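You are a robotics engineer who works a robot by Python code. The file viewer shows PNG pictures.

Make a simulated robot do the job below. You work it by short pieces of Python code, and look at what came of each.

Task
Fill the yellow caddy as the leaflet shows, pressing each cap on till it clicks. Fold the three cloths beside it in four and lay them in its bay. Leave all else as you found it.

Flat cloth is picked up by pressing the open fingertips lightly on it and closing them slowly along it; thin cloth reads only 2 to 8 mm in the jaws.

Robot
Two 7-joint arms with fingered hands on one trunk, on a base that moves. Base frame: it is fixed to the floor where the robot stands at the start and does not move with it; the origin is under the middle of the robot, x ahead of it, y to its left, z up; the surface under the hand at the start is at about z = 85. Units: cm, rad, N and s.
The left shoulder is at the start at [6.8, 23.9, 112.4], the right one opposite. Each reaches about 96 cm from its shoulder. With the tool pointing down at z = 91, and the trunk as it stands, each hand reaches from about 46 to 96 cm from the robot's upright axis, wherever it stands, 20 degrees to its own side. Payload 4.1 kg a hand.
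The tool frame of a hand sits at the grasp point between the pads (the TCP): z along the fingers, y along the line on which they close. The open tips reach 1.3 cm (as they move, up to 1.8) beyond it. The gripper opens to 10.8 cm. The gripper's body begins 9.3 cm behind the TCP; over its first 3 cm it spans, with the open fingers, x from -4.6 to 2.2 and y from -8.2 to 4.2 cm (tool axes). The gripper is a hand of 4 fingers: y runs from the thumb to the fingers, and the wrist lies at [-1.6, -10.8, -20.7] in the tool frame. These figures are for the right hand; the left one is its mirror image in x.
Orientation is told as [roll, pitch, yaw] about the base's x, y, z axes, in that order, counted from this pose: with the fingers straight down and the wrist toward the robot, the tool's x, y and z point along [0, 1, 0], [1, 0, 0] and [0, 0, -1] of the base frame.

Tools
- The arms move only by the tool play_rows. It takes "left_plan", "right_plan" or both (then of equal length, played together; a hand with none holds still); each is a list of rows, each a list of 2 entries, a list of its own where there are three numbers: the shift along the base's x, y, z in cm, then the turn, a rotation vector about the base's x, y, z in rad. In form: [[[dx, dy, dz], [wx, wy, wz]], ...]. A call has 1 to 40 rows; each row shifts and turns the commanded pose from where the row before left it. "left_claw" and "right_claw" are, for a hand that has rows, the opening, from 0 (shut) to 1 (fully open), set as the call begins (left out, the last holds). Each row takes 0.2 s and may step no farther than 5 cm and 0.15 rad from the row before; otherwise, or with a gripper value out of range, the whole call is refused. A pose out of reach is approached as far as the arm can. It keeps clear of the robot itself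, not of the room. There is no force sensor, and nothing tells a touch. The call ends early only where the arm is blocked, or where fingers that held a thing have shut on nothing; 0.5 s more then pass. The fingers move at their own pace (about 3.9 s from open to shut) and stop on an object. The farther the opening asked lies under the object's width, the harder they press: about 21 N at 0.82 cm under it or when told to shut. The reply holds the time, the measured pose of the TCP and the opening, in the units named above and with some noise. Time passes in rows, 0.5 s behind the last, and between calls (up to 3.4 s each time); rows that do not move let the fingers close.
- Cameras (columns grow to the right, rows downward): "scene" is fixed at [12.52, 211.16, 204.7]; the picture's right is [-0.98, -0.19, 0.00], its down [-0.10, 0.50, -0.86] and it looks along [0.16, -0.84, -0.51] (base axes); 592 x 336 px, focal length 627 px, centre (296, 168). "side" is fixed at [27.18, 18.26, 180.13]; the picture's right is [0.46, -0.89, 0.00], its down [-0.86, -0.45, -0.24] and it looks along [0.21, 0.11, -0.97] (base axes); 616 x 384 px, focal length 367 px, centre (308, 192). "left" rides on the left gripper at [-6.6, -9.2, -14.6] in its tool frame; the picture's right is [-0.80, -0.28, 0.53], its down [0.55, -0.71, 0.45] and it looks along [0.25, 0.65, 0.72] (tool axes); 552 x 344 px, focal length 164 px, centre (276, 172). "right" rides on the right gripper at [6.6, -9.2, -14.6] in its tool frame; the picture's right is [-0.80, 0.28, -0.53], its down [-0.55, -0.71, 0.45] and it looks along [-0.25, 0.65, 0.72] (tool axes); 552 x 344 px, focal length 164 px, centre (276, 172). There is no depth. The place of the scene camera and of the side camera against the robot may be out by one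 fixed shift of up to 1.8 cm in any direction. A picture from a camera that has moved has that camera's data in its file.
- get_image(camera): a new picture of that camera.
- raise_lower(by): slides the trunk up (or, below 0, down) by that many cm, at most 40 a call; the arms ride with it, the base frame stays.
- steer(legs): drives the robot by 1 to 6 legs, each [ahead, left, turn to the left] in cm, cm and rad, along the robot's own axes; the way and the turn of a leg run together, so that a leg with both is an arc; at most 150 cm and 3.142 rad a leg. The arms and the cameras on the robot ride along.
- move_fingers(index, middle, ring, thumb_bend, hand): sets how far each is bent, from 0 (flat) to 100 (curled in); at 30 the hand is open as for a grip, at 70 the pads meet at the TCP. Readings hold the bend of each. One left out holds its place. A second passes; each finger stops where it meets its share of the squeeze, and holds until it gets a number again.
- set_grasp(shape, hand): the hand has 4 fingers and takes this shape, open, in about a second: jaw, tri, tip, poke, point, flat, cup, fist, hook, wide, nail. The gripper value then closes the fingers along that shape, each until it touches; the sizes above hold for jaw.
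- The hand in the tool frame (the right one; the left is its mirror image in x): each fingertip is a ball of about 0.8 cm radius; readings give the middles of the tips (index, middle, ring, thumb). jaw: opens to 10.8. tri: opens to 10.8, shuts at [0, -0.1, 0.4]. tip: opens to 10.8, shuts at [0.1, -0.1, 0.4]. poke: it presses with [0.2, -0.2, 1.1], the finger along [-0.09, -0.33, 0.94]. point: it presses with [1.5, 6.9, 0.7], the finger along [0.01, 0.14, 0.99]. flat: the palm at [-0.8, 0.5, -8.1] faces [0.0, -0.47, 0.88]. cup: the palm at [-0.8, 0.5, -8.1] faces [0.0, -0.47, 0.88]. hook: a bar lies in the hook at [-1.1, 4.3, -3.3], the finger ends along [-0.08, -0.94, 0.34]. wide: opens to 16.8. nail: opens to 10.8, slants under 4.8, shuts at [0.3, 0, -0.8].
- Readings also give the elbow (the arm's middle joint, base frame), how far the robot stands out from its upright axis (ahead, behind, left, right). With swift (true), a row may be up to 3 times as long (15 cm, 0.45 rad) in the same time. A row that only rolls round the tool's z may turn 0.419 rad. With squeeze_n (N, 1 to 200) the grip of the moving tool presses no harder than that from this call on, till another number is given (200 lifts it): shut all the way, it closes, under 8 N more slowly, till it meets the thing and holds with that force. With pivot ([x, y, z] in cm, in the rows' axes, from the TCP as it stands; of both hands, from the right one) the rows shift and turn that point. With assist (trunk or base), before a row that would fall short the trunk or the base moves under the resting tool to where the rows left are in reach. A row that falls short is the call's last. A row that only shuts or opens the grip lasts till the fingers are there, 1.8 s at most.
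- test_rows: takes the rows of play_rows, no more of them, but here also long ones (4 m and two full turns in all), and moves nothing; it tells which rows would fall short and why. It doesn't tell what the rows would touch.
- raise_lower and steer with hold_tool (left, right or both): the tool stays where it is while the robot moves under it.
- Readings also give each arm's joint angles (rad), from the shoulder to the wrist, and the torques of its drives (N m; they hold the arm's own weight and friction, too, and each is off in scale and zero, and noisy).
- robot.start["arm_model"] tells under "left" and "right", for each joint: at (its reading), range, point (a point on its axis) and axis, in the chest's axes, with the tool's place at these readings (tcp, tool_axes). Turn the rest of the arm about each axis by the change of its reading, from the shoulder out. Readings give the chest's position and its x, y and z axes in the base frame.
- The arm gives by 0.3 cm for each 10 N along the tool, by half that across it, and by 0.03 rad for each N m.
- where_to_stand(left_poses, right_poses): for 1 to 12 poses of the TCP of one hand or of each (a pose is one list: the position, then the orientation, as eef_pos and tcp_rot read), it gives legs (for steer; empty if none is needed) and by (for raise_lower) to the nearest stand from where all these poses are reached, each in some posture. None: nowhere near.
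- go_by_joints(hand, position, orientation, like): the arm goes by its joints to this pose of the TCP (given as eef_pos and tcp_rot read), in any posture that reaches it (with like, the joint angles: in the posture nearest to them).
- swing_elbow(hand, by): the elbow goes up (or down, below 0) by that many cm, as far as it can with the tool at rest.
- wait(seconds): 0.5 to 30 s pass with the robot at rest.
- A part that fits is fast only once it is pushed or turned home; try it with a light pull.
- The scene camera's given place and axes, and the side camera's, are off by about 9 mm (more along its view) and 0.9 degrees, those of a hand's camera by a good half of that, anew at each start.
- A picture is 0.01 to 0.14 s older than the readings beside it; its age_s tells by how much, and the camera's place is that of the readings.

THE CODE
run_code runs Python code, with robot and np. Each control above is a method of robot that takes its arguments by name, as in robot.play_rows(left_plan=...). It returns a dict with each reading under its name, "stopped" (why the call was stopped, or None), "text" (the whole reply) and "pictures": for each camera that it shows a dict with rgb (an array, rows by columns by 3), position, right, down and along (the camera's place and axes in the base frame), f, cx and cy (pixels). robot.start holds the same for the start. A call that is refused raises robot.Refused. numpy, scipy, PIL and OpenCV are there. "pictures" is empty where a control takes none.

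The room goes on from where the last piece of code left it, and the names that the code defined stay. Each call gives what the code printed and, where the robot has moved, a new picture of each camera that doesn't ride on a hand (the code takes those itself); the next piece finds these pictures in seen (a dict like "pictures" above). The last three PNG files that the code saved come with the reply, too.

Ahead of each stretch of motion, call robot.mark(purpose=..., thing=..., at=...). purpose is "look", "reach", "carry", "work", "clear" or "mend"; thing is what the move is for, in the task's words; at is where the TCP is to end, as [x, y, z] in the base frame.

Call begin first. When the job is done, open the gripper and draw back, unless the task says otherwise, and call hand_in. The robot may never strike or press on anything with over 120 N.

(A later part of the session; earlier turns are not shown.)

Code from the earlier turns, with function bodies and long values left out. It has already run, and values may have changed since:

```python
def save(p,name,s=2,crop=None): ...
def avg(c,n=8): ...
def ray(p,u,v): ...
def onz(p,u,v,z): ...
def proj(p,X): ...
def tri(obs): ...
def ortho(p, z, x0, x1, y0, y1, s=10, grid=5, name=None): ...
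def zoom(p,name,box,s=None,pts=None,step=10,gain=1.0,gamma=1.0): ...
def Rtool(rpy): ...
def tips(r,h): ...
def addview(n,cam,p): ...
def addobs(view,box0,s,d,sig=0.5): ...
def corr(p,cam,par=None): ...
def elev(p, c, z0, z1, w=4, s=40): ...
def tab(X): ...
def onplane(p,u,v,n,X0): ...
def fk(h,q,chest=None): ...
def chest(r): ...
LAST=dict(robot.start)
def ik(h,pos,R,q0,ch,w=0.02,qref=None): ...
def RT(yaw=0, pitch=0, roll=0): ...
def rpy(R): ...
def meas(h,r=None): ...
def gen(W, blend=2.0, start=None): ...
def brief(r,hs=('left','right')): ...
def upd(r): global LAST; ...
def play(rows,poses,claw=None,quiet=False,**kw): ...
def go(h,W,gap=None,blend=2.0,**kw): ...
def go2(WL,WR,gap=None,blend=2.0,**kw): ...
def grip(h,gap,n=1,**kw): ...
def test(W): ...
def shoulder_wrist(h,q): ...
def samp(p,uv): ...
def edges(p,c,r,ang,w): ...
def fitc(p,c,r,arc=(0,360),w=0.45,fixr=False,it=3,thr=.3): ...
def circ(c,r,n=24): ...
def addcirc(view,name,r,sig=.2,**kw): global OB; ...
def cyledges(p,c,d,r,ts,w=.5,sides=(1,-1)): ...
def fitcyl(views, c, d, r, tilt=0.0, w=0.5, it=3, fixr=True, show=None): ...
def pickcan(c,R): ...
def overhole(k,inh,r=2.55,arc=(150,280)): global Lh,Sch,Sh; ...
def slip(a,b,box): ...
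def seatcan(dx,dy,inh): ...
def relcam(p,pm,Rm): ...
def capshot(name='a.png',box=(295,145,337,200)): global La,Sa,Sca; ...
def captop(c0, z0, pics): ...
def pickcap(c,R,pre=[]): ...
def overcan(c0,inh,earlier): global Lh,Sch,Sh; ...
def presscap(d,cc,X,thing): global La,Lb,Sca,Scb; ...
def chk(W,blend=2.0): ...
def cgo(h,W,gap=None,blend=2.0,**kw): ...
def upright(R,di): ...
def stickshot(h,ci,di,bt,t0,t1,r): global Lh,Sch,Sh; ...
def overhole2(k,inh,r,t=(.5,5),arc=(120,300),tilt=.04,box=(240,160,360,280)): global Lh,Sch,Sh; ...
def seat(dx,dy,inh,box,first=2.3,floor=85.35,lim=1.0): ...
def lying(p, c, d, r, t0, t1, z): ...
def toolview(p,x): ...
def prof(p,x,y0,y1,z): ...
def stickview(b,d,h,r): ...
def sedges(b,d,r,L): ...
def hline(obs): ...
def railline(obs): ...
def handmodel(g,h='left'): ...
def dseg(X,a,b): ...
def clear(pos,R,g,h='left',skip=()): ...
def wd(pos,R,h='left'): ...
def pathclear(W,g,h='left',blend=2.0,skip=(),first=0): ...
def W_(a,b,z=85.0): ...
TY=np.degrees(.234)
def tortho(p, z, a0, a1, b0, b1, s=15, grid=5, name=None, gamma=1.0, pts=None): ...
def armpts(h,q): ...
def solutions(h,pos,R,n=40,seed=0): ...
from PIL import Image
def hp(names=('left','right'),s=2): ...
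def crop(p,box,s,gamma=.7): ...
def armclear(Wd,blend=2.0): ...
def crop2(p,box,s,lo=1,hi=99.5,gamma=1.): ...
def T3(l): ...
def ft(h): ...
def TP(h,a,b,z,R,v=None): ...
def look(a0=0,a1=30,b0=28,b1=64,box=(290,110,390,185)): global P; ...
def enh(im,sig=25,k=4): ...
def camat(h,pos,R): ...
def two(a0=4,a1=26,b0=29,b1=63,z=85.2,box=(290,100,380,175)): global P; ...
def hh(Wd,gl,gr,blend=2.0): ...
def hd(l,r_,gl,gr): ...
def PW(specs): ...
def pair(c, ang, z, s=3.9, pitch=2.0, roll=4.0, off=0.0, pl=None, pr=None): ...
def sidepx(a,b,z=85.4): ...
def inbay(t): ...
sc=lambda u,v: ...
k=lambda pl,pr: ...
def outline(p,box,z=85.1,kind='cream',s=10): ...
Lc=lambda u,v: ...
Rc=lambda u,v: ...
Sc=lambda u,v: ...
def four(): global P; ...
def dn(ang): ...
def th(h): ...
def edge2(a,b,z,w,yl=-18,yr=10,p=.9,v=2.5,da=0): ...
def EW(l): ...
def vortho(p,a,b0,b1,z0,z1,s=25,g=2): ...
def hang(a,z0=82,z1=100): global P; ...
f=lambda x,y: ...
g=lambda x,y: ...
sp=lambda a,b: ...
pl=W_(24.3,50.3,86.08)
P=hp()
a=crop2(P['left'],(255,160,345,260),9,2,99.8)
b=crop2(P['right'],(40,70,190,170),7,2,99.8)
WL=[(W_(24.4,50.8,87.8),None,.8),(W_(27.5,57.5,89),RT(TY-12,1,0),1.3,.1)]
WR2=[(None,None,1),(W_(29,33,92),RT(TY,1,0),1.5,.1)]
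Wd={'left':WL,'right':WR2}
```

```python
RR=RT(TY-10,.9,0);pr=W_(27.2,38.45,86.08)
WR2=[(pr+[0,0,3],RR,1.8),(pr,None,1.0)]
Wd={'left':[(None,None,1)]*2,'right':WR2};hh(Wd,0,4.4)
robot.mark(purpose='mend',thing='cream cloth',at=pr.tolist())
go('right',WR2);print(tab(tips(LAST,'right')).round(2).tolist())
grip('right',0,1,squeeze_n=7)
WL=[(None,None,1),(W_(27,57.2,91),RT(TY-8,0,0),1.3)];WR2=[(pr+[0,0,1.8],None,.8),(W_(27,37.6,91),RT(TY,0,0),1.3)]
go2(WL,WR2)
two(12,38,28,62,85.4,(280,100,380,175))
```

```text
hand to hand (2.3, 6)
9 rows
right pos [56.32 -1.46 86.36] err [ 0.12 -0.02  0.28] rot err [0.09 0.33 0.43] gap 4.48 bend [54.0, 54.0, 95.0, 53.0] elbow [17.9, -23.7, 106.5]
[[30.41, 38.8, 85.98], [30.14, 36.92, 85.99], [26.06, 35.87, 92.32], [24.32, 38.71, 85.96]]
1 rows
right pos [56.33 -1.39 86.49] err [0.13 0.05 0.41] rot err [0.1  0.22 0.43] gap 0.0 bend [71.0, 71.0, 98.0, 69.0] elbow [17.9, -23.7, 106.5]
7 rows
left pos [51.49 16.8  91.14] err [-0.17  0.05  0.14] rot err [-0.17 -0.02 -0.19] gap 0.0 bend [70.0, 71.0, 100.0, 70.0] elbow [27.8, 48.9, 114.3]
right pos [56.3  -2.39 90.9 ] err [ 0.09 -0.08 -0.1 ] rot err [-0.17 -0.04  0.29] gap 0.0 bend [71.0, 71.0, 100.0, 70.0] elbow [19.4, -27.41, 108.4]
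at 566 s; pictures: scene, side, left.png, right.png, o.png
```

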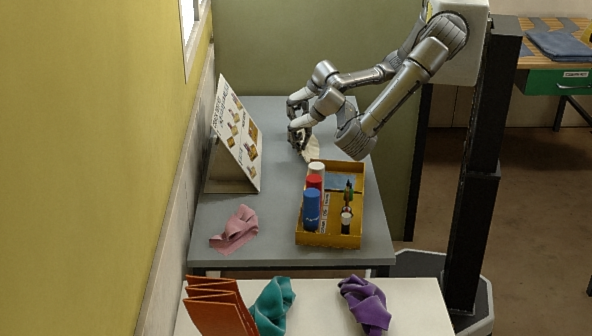

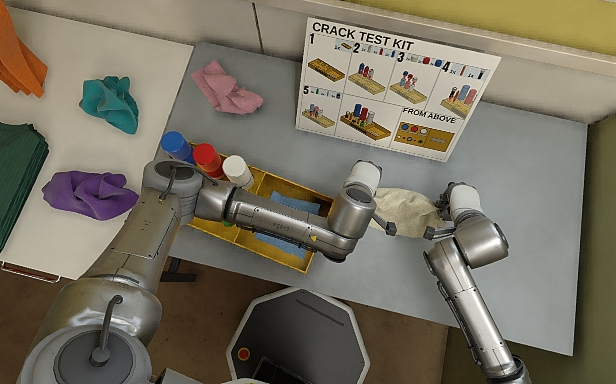

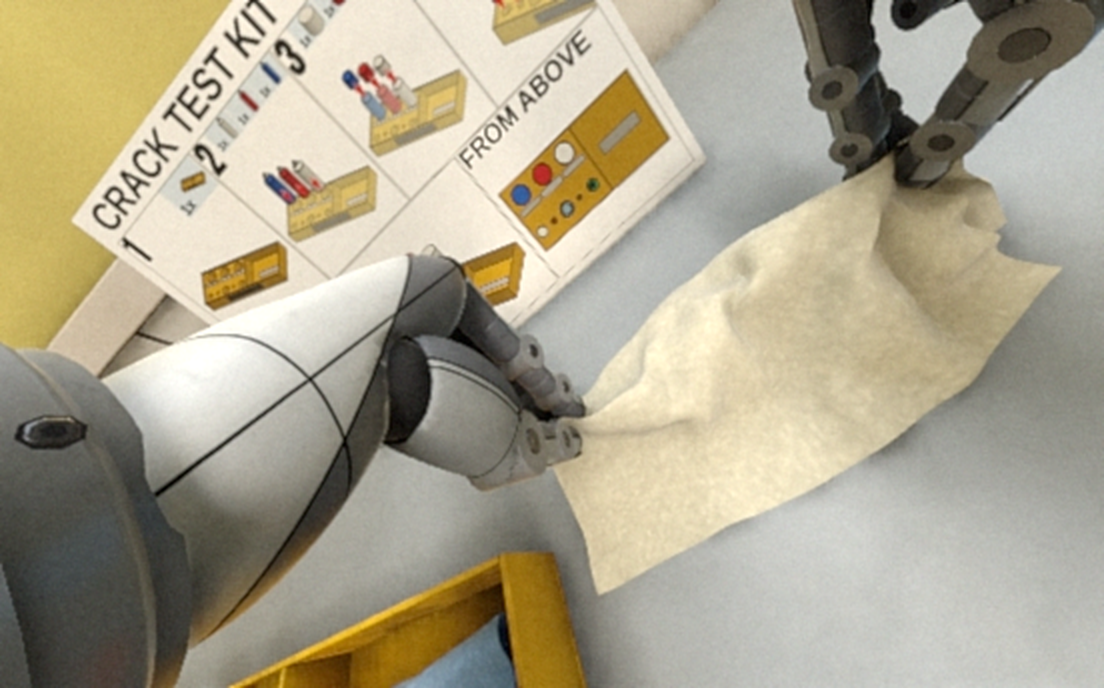

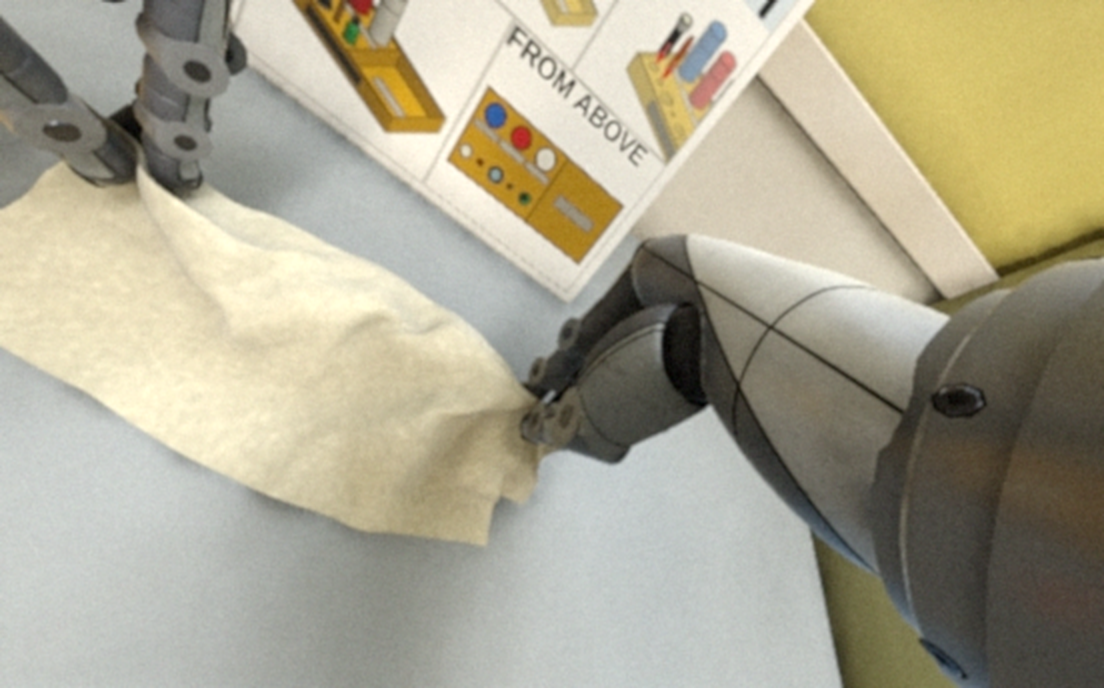

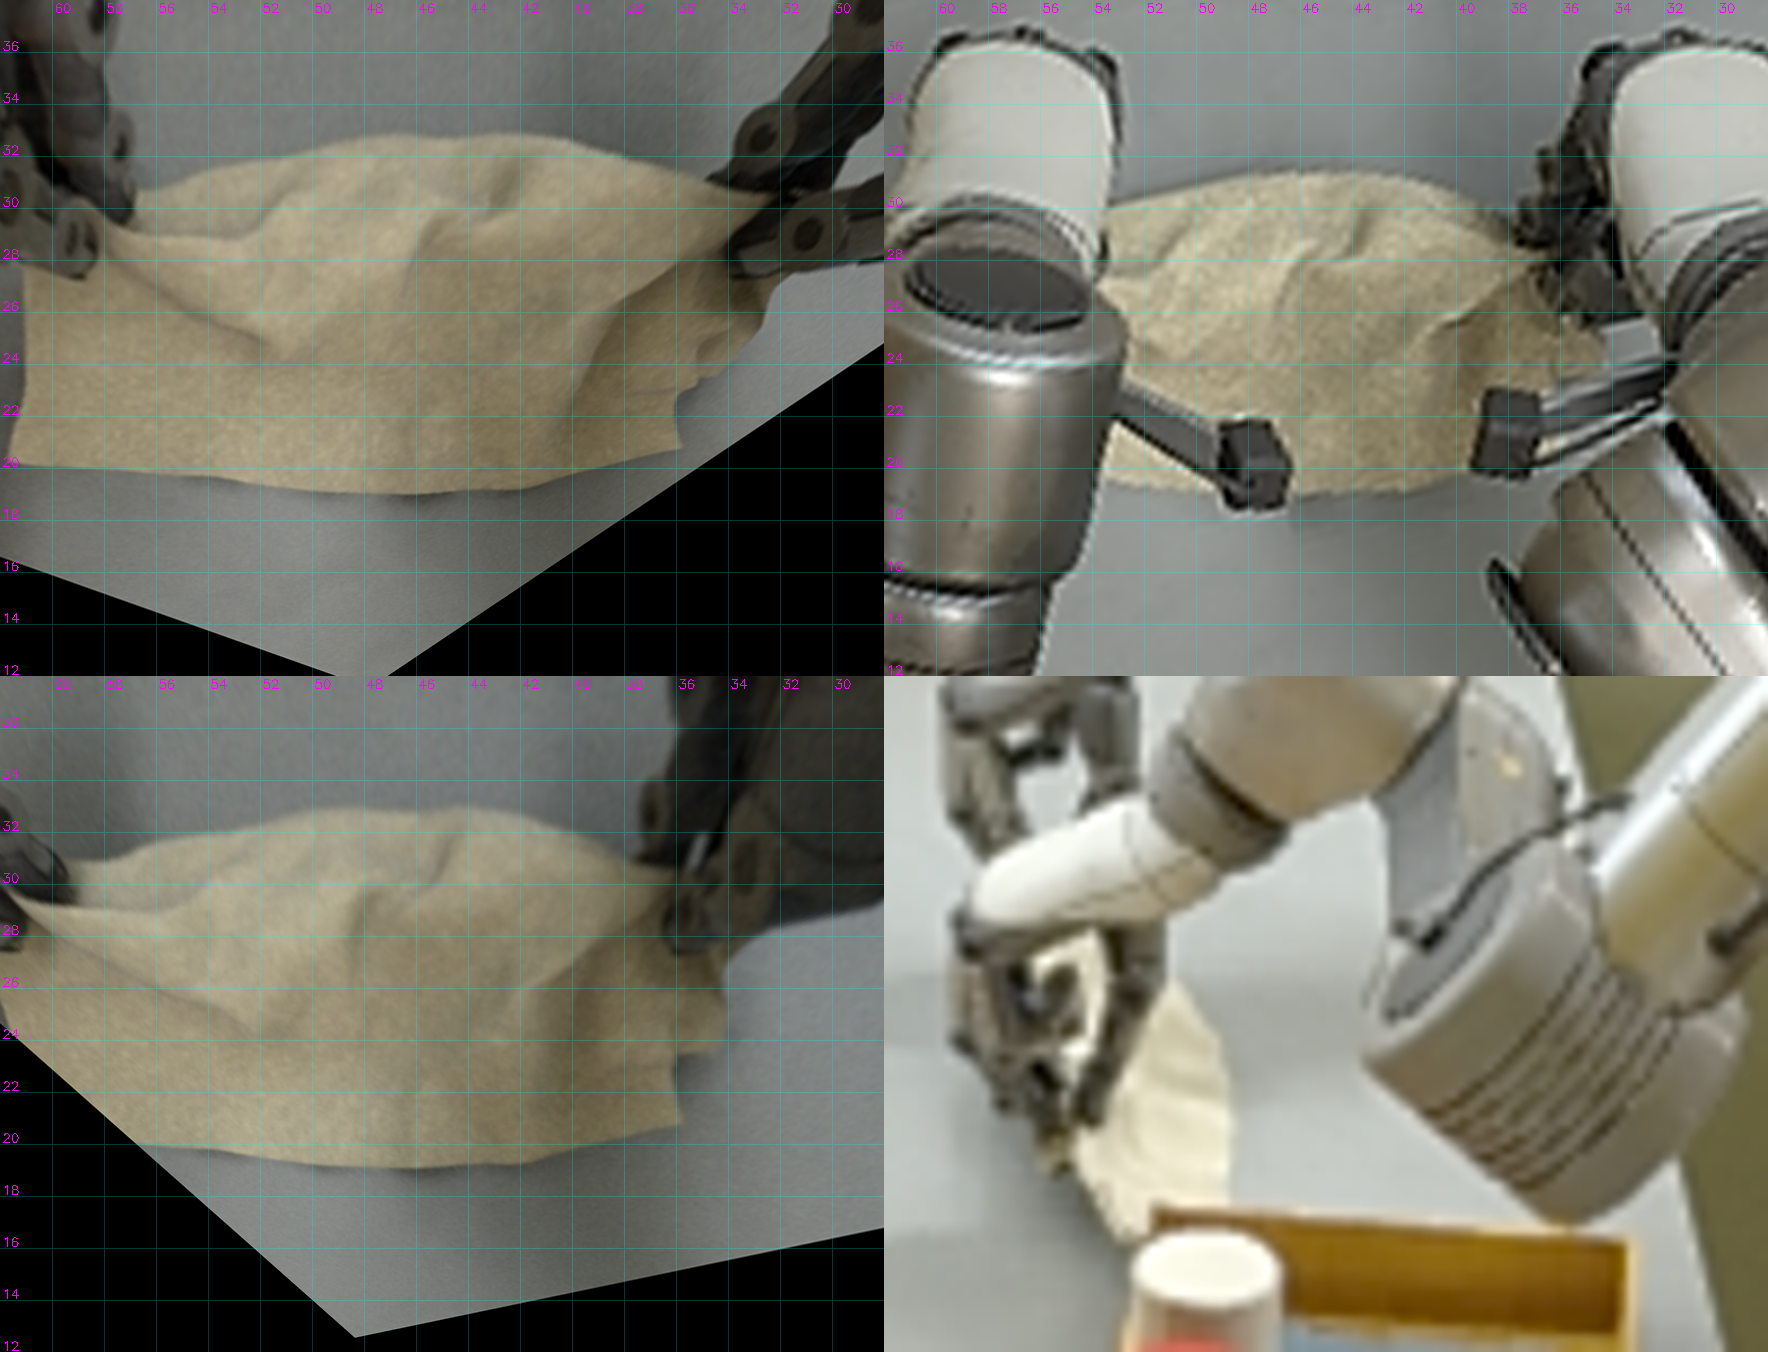

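```python
WL,WR2=EW([edge2(24,46.3,95,20.8,-4,2,0,v=1.6),edge2(17,45.5,100.6,21.3,0,0,0,v=1.8)])
Wd={'left':WL,'right':WR2}
if chk(Wd):
    armclear(Wd);hh(Wd,0,0)
    robot.mark(purpose='mend',thing='cream cloth',at=WL[-1][0].tolist())
    go2(WL,WR2)
    hang(16.5,82,102)
```

```text
left 11 rows; wrist distance 39.8..50.0 max step 1.65 0.020
right 11 rows; wrist distance 38.7..52.2 max step 1.66 0.010
in reach
left arm clearance (np.float64(5.6), 'hBrush', 10) ik err 0.00 end q [ 0.57  0.43 -1.32  2.2  -0.   -1.96  1.69] elbow [ 10.  90. 112.]
right arm clearance (np.float64(11.3), 'partition', 11) ik err 0.00 end q [ 0.19  0.6  -0.71  2.27  0.16 -1.45  0.74] elbow [-21.  16. 110.]
hand to hand (3.2, 0)
11 rows
left pos [ 42.07  13.38 100.67] err [-0.11 -0.03  0.07] rot err [-0.21  0.13 -0.23] gap 0.0 bend [70.0, 71.0, 100.0, 70.0] elbow [27.3, 44.8, 111.9]
right pos [ 47.25  -7.41 100.44] err [ 0.13 -0.1  -0.16] rot err [0.11 0.03 0.17] gap 0.0 bend [71.0, 71.0, 100.0, 70.0] elbow [14.3, -34.3, 110.0]
at 569 s; pictures: scene, side, o.png, z.png, s.png
```

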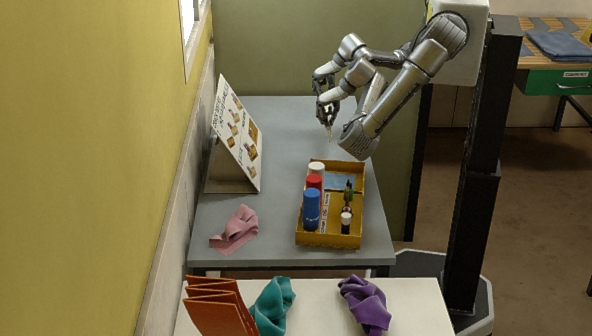

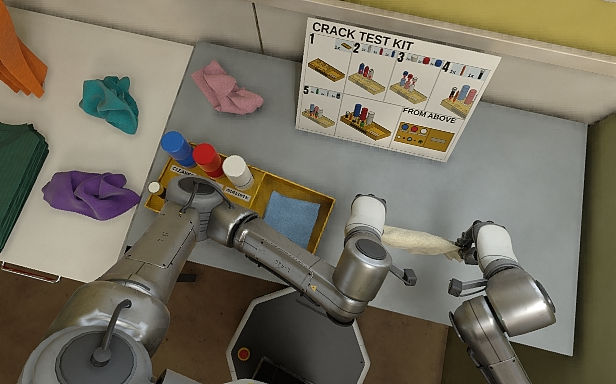

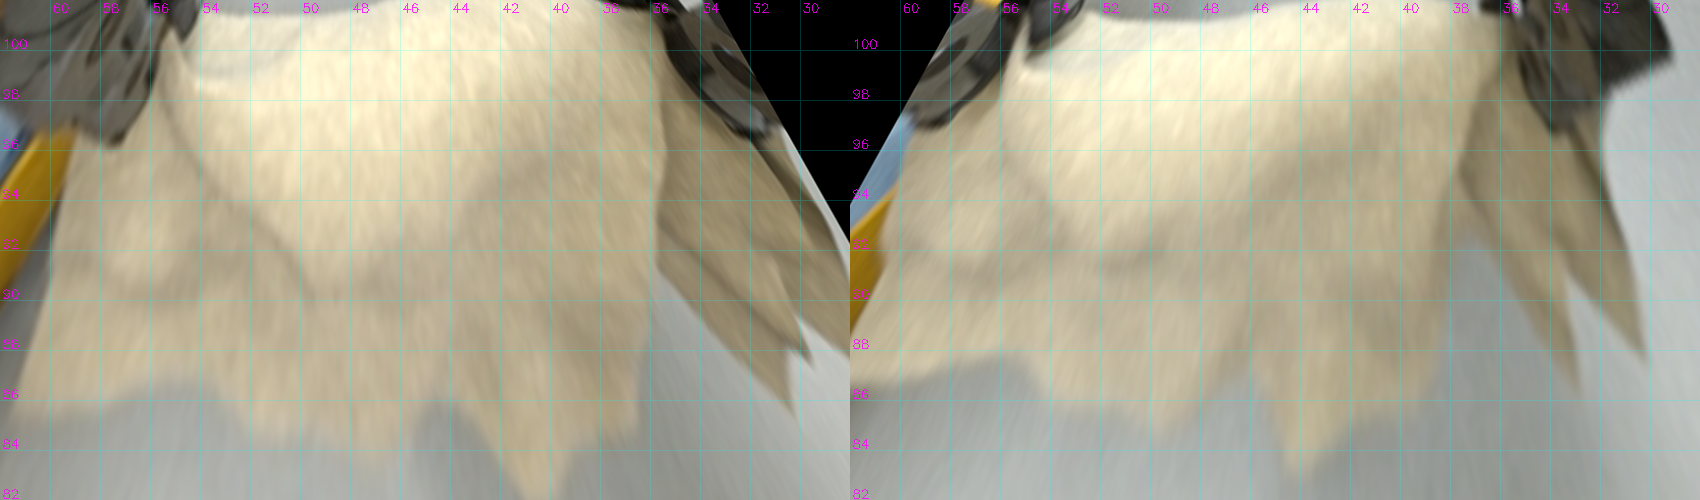

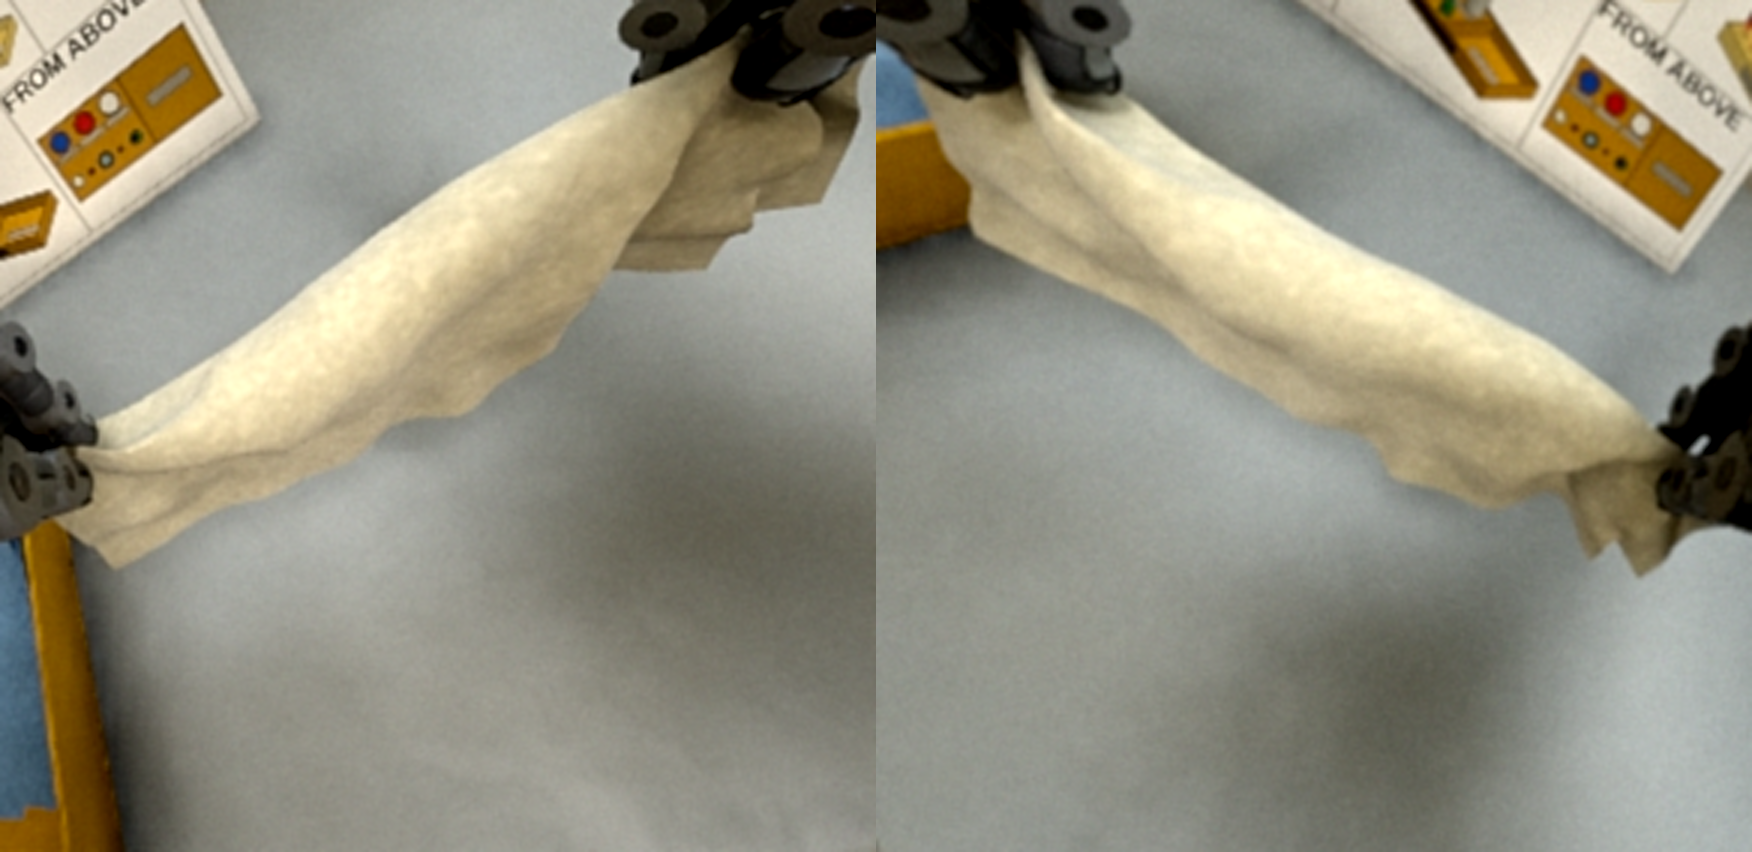

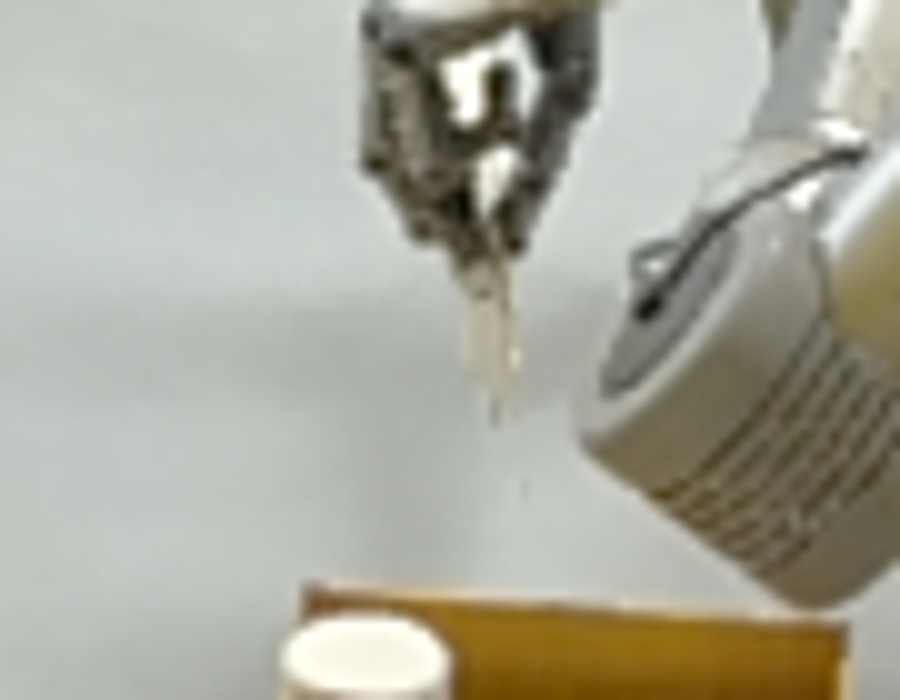

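```python
L,R_=P['left'],P['right']
f=lambda x,y:(260+x/3,60+y/3);g=lambda x,y:((x-876)/3,50+y/3)
for n,a,b in[('NL',(117,570),(972,232)),('A',(708,269),(1595,557)),('B',(822,202),(1641,576)),('A2',(752,230),(1595,557)),('m1',(466,414),(1390,475)),('m2',(553,352),(1490,508))]:
    print(n,T3([(L,*f(*a)),(R_,*g(*b))]))
P={n:corr(avg(n,10),n) for n in('left','right')}
a=crop2(P['left'],(450,60,552,165),8,1,99);b=crop2(P['right'],(205,175,310,280),8,1,99)
Image.fromarray(np.hstack([a,b])).save('o.png')
```

```text
NL (array([15.01, 59.06, 91.4 ]), array([[-0.2, -0.7],
       [-1.1,  0.5]]))
A (array([15.04, 34.16, 91.54]), array([[-1. , -1.1],
       [-0.6,  0.9]]))
B (array([14.51, 32.65, 94.14]), array([[-0.6, -0.5],
       [-0.3,  0.4]]))
A2 (array([14.17, 35.17, 95.31]), array([[ 1.5,  1.3],
       [ 0.7, -1.1]]))
m1 (array([14.01, 43.38, 92.42]), array([[-0.1, -0.2],
       [-0.1,  0.2]]))
m2 (array([14.87, 39.4 , 91.48]), array([[-0.5, -0.7],
       [-0.5,  0.6]]))
at 569 s; pictures: o.png
```

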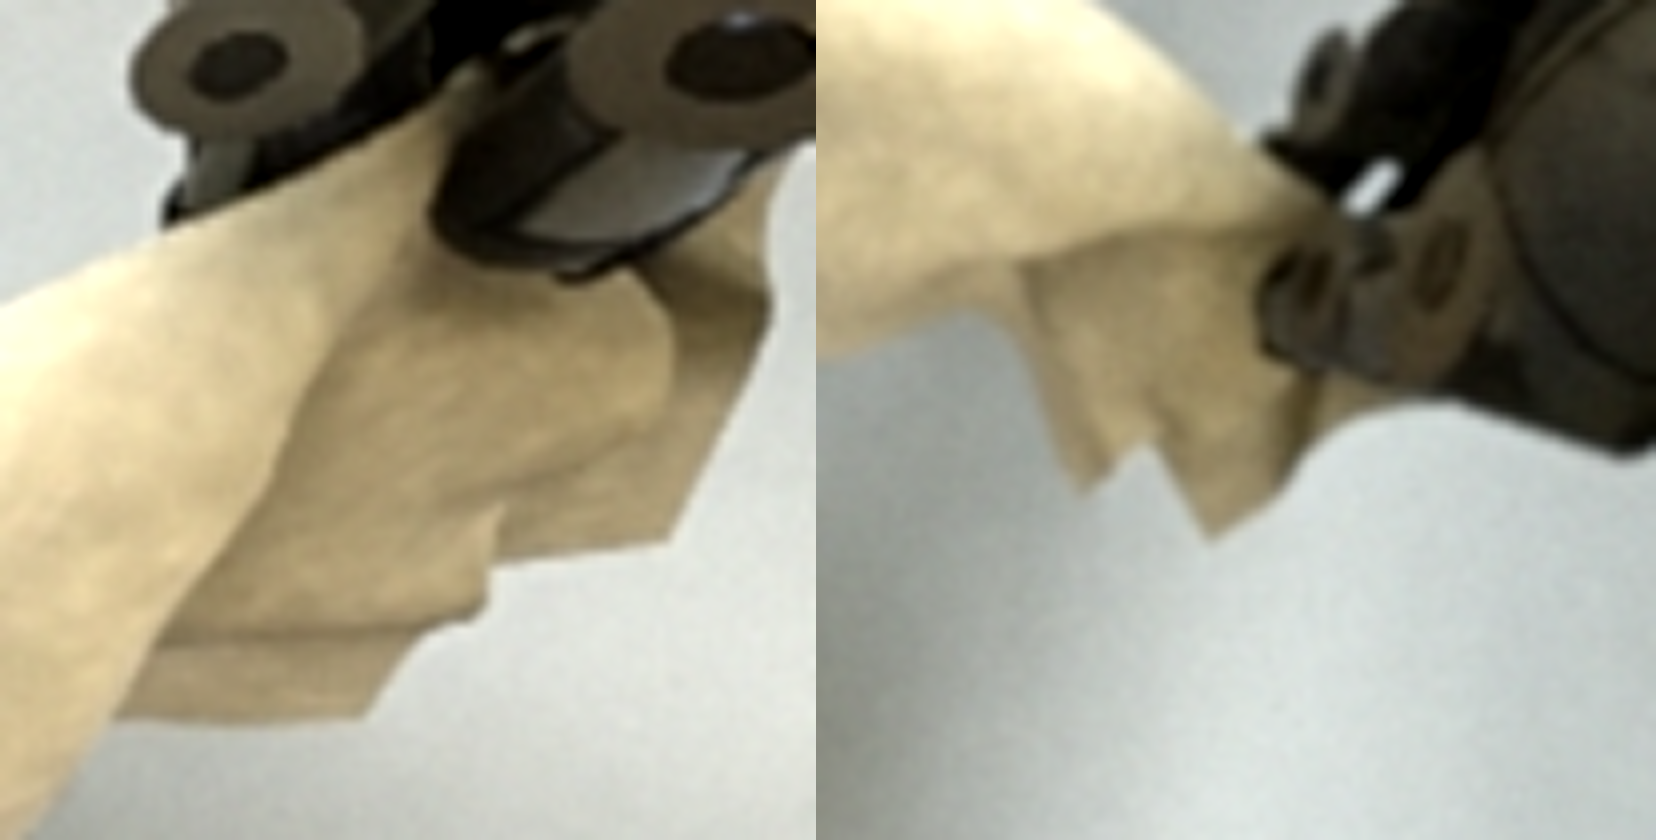

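```python
WL,WR2=EW([edge2(17.0,45.7,95.0,21.3,0,0,0,v=1.6),edge2(19.8,45.7,92.2,21.3,0,0,2,v=1.3),edge2(26.6,45.7,88.5,21.3,0,0,5,v=1.3),edge2(27.3,45.7,88.2,21.3,0,0,5,v=.7),edge2(26.7,45.7,86.85,21.3,0,0,1,v=.6)])
Wd={'left':WL,'right':WR2}
if chk(Wd):
    armclear(Wd);hh(Wd,0,0);pathclear(WL,0,'left')
    robot.mark(purpose='mend',thing='cream cloth',at=WL[-1][0].tolist())
    go2(WL,WR2,blend=1.5)
    two(12,38,28,62,85.3,(280,100,380,175))
```

```text
left 19 rows; wrist distance 39.8..53.3 max step 1.51 0.026
right 19 rows; wrist distance 38.8..54.5 max step 1.51 0.026
in reach
left arm clearance (np.float64(5.1), 'hBrush', 5) ik err 0.00 end q [ 0.58  0.46 -1.37  1.71 -0.01 -1.44  1.74] elbow [ 10.  91. 113.]
right arm clearance (np.float64(11.0), 'partition', 0) ik err 0.00 end q [ 0.28  0.45 -0.78  1.68  0.1  -1.02  0.72] elbow [-16.  21. 108.]
hand to hand (3.5, 0)
least clearance ((np.float64(4.6), 'rim'), 19)
18 rows
left pos [51.45 15.88 86.98] err [-0.12  0.02  0.13] rot err [-0.09 -0.11 -0.12] gap 0.0 bend [70.0, 71.0, 100.0, 70.0] elbow [27.4, 46.0, 112.5]
right pos [56.61 -4.97 86.77] err [ 0.1  -0.11 -0.08] rot err [-0.01  0.03  0.11] gap 0.0 bend [71.0, 71.0, 100.0, 69.0] elbow [17.9, -28.3, 108.1]
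at 574 s; pictures: scene, side, left.png, right.png, o.png
```

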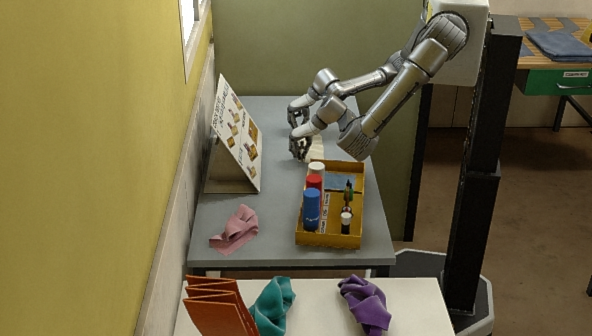

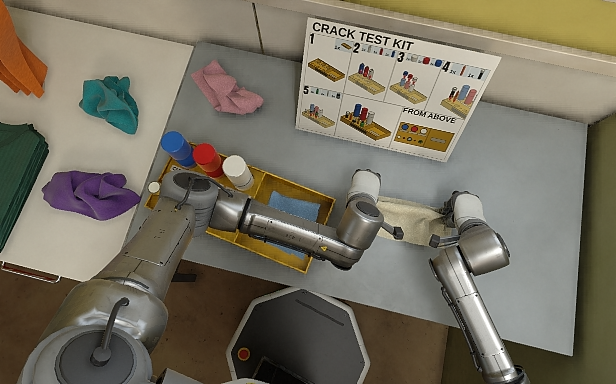

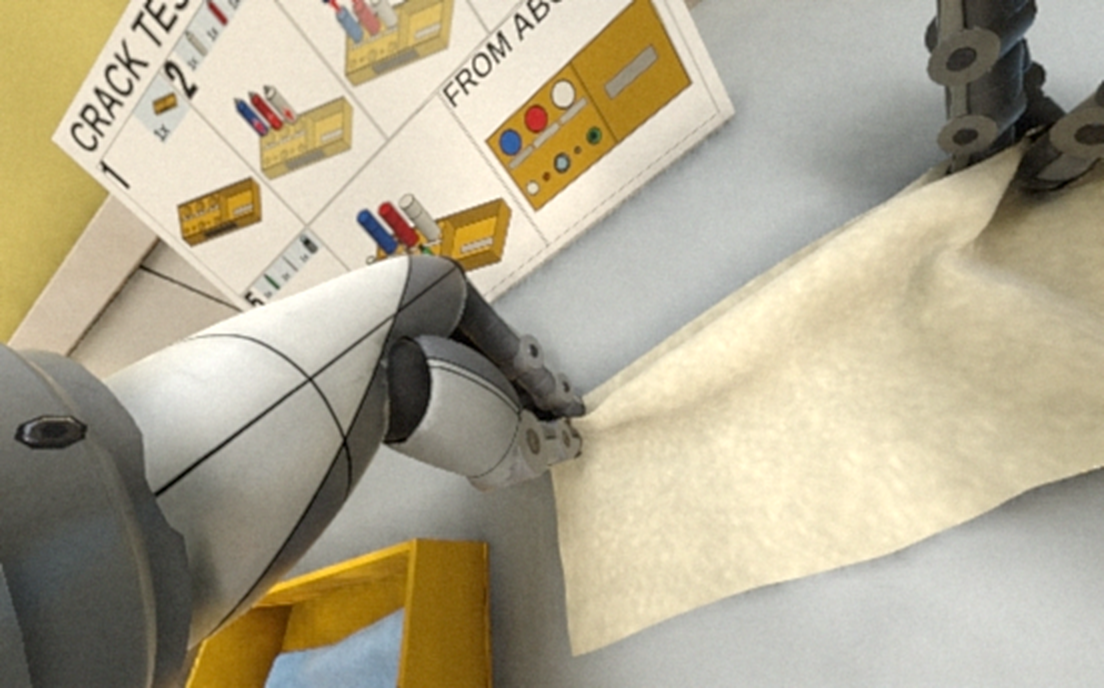

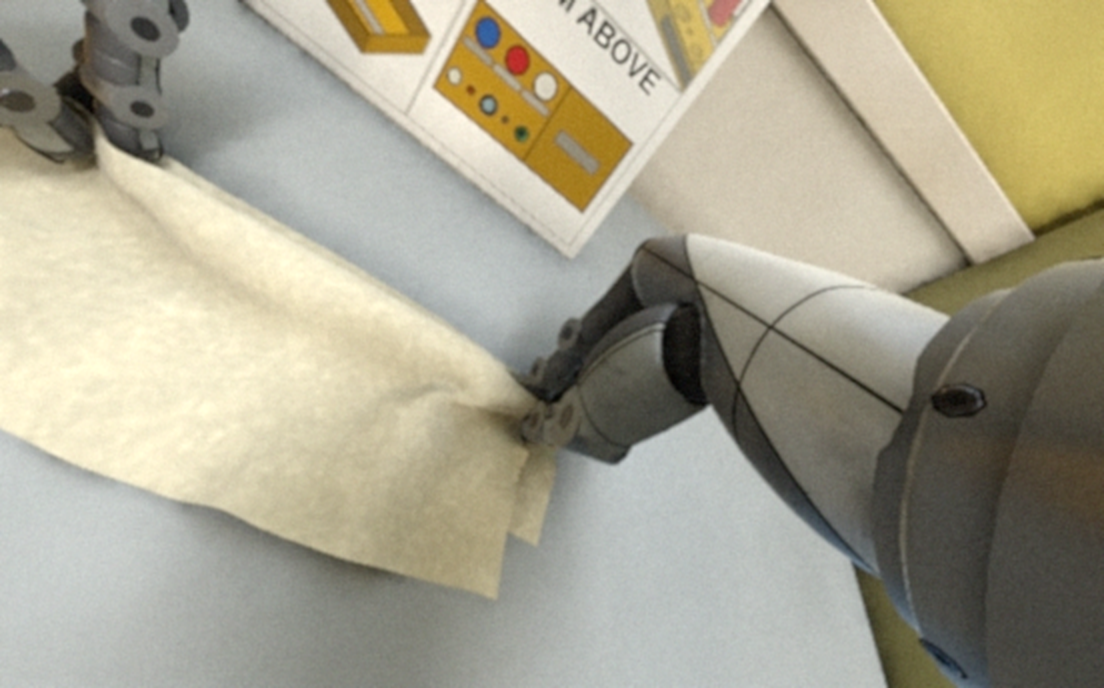

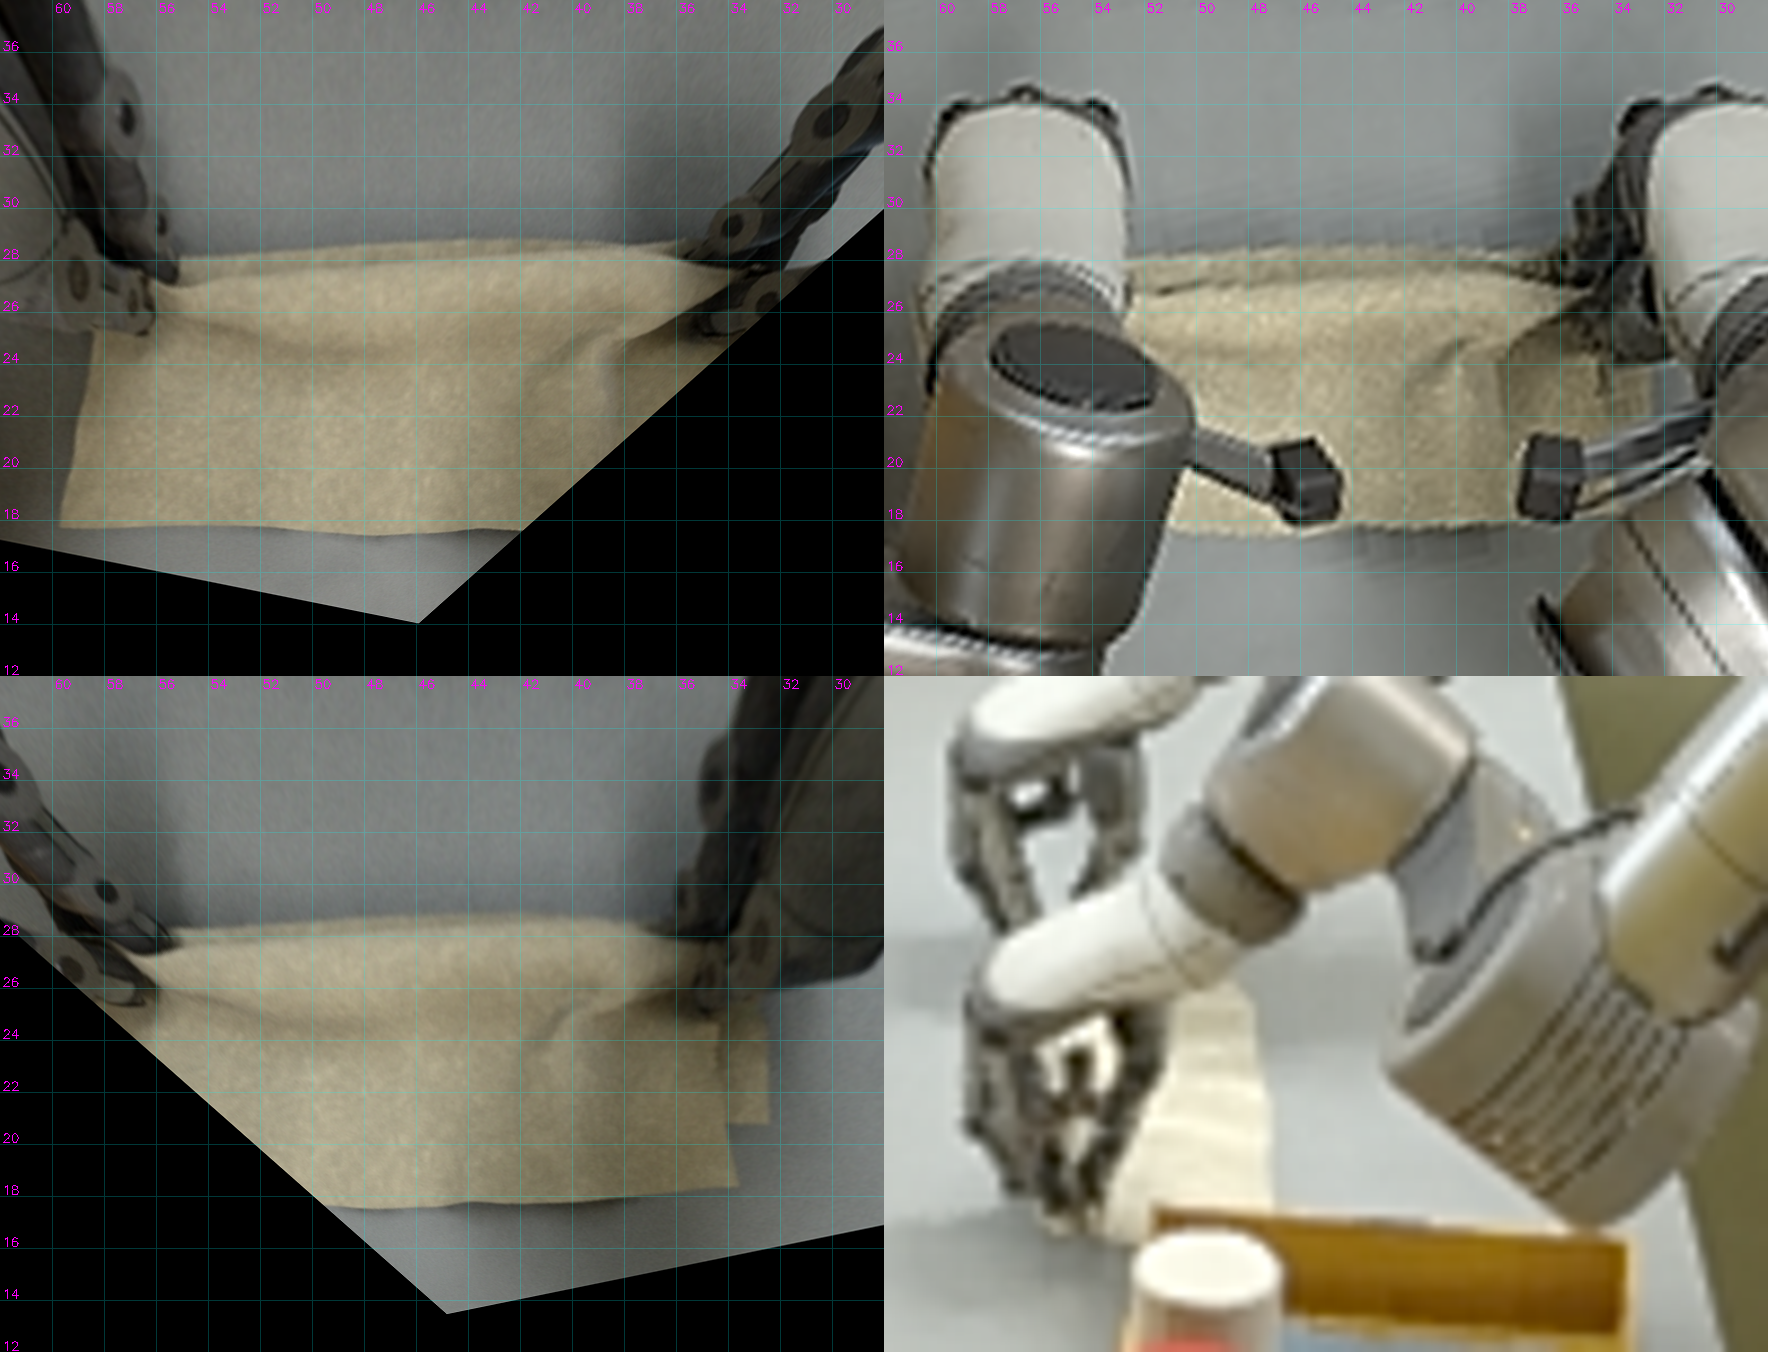

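```python
Rp=RT(TY,-12,0)
def ftp(a,b,z,y): return W_(a,b,z)-Rp@np.array([0,y,.42])
WL=[(ftp(27.2,56.35,85.9,.2),Rp,.6,.08)];WR2=[(ftp(27.2,35.05,85.95,.2),Rp,.6,.08)]
go2(WL,WR2,blend=1.0)
WL=[(ftp(31.9,56.35,85.9,2.95),Rp,.32),(ftp(32.3,56.35,88.2,2.95),Rp,1.0),(W_(27,54,92),RT(TY-15,-4,0),2)]
WR2=[(ftp(31.9,35.05,85.95,2.95),Rp,.32),(ftp(32.3,35.05,88.2,2.95),Rp,1.0),(W_(31,37,92),RT(TY+18,-4,0),2)]
pathclear(WL,4.4,'left');hh({'left':WL,'right':WR2},4.4,4.4)
robot.mark(purpose='clear',thing='cream cloth',at=WL[-1][0].tolist())
go2(WL,WR2,gap=4.4,blend=1.0)
two(12,38,28,62,85.3,(280,100,380,175))
```

```text
4 rows
left pos [51.85 15.92 86.53] err [-0.1  -0.03  0.18] rot err [-0.36 -0.17 -0.03] gap 0.0 bend [70.0, 71.0, 100.0, 70.0] elbow [29.3, 46.0, 113.9]
right pos [56.94 -4.85 86.41] err [ 0.05 -0.08  0.01] rot err [0.11 0.   0.09] gap 0.0 bend [71.0, 71.0, 100.0, 70.0] elbow [22.8, -27.1, 109.8]
least clearance ((np.float64(5.41), 'rim'), 0)
hand to hand (3.5, 0)
13 rows
left pos [52.28 13.65 92.09] err [-0.12  0.01  0.09] rot err [ 0.    0.13 -0.13] gap 4.51 bend [54.0, 54.0, 95.0, 53.0] elbow [31.0, 47.3, 116.2]
right pos [60.31 -2.04 91.94] err [ 0.07 -0.07 -0.06] rot err [-0.1  -0.05 -0.12] gap 4.4 bend [54.0, 54.0, 95.0, 54.0] elbow [25.7, -29.0, 112.5]
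at 578 s; pictures: scene, side, left.png, right.png, o.png
```

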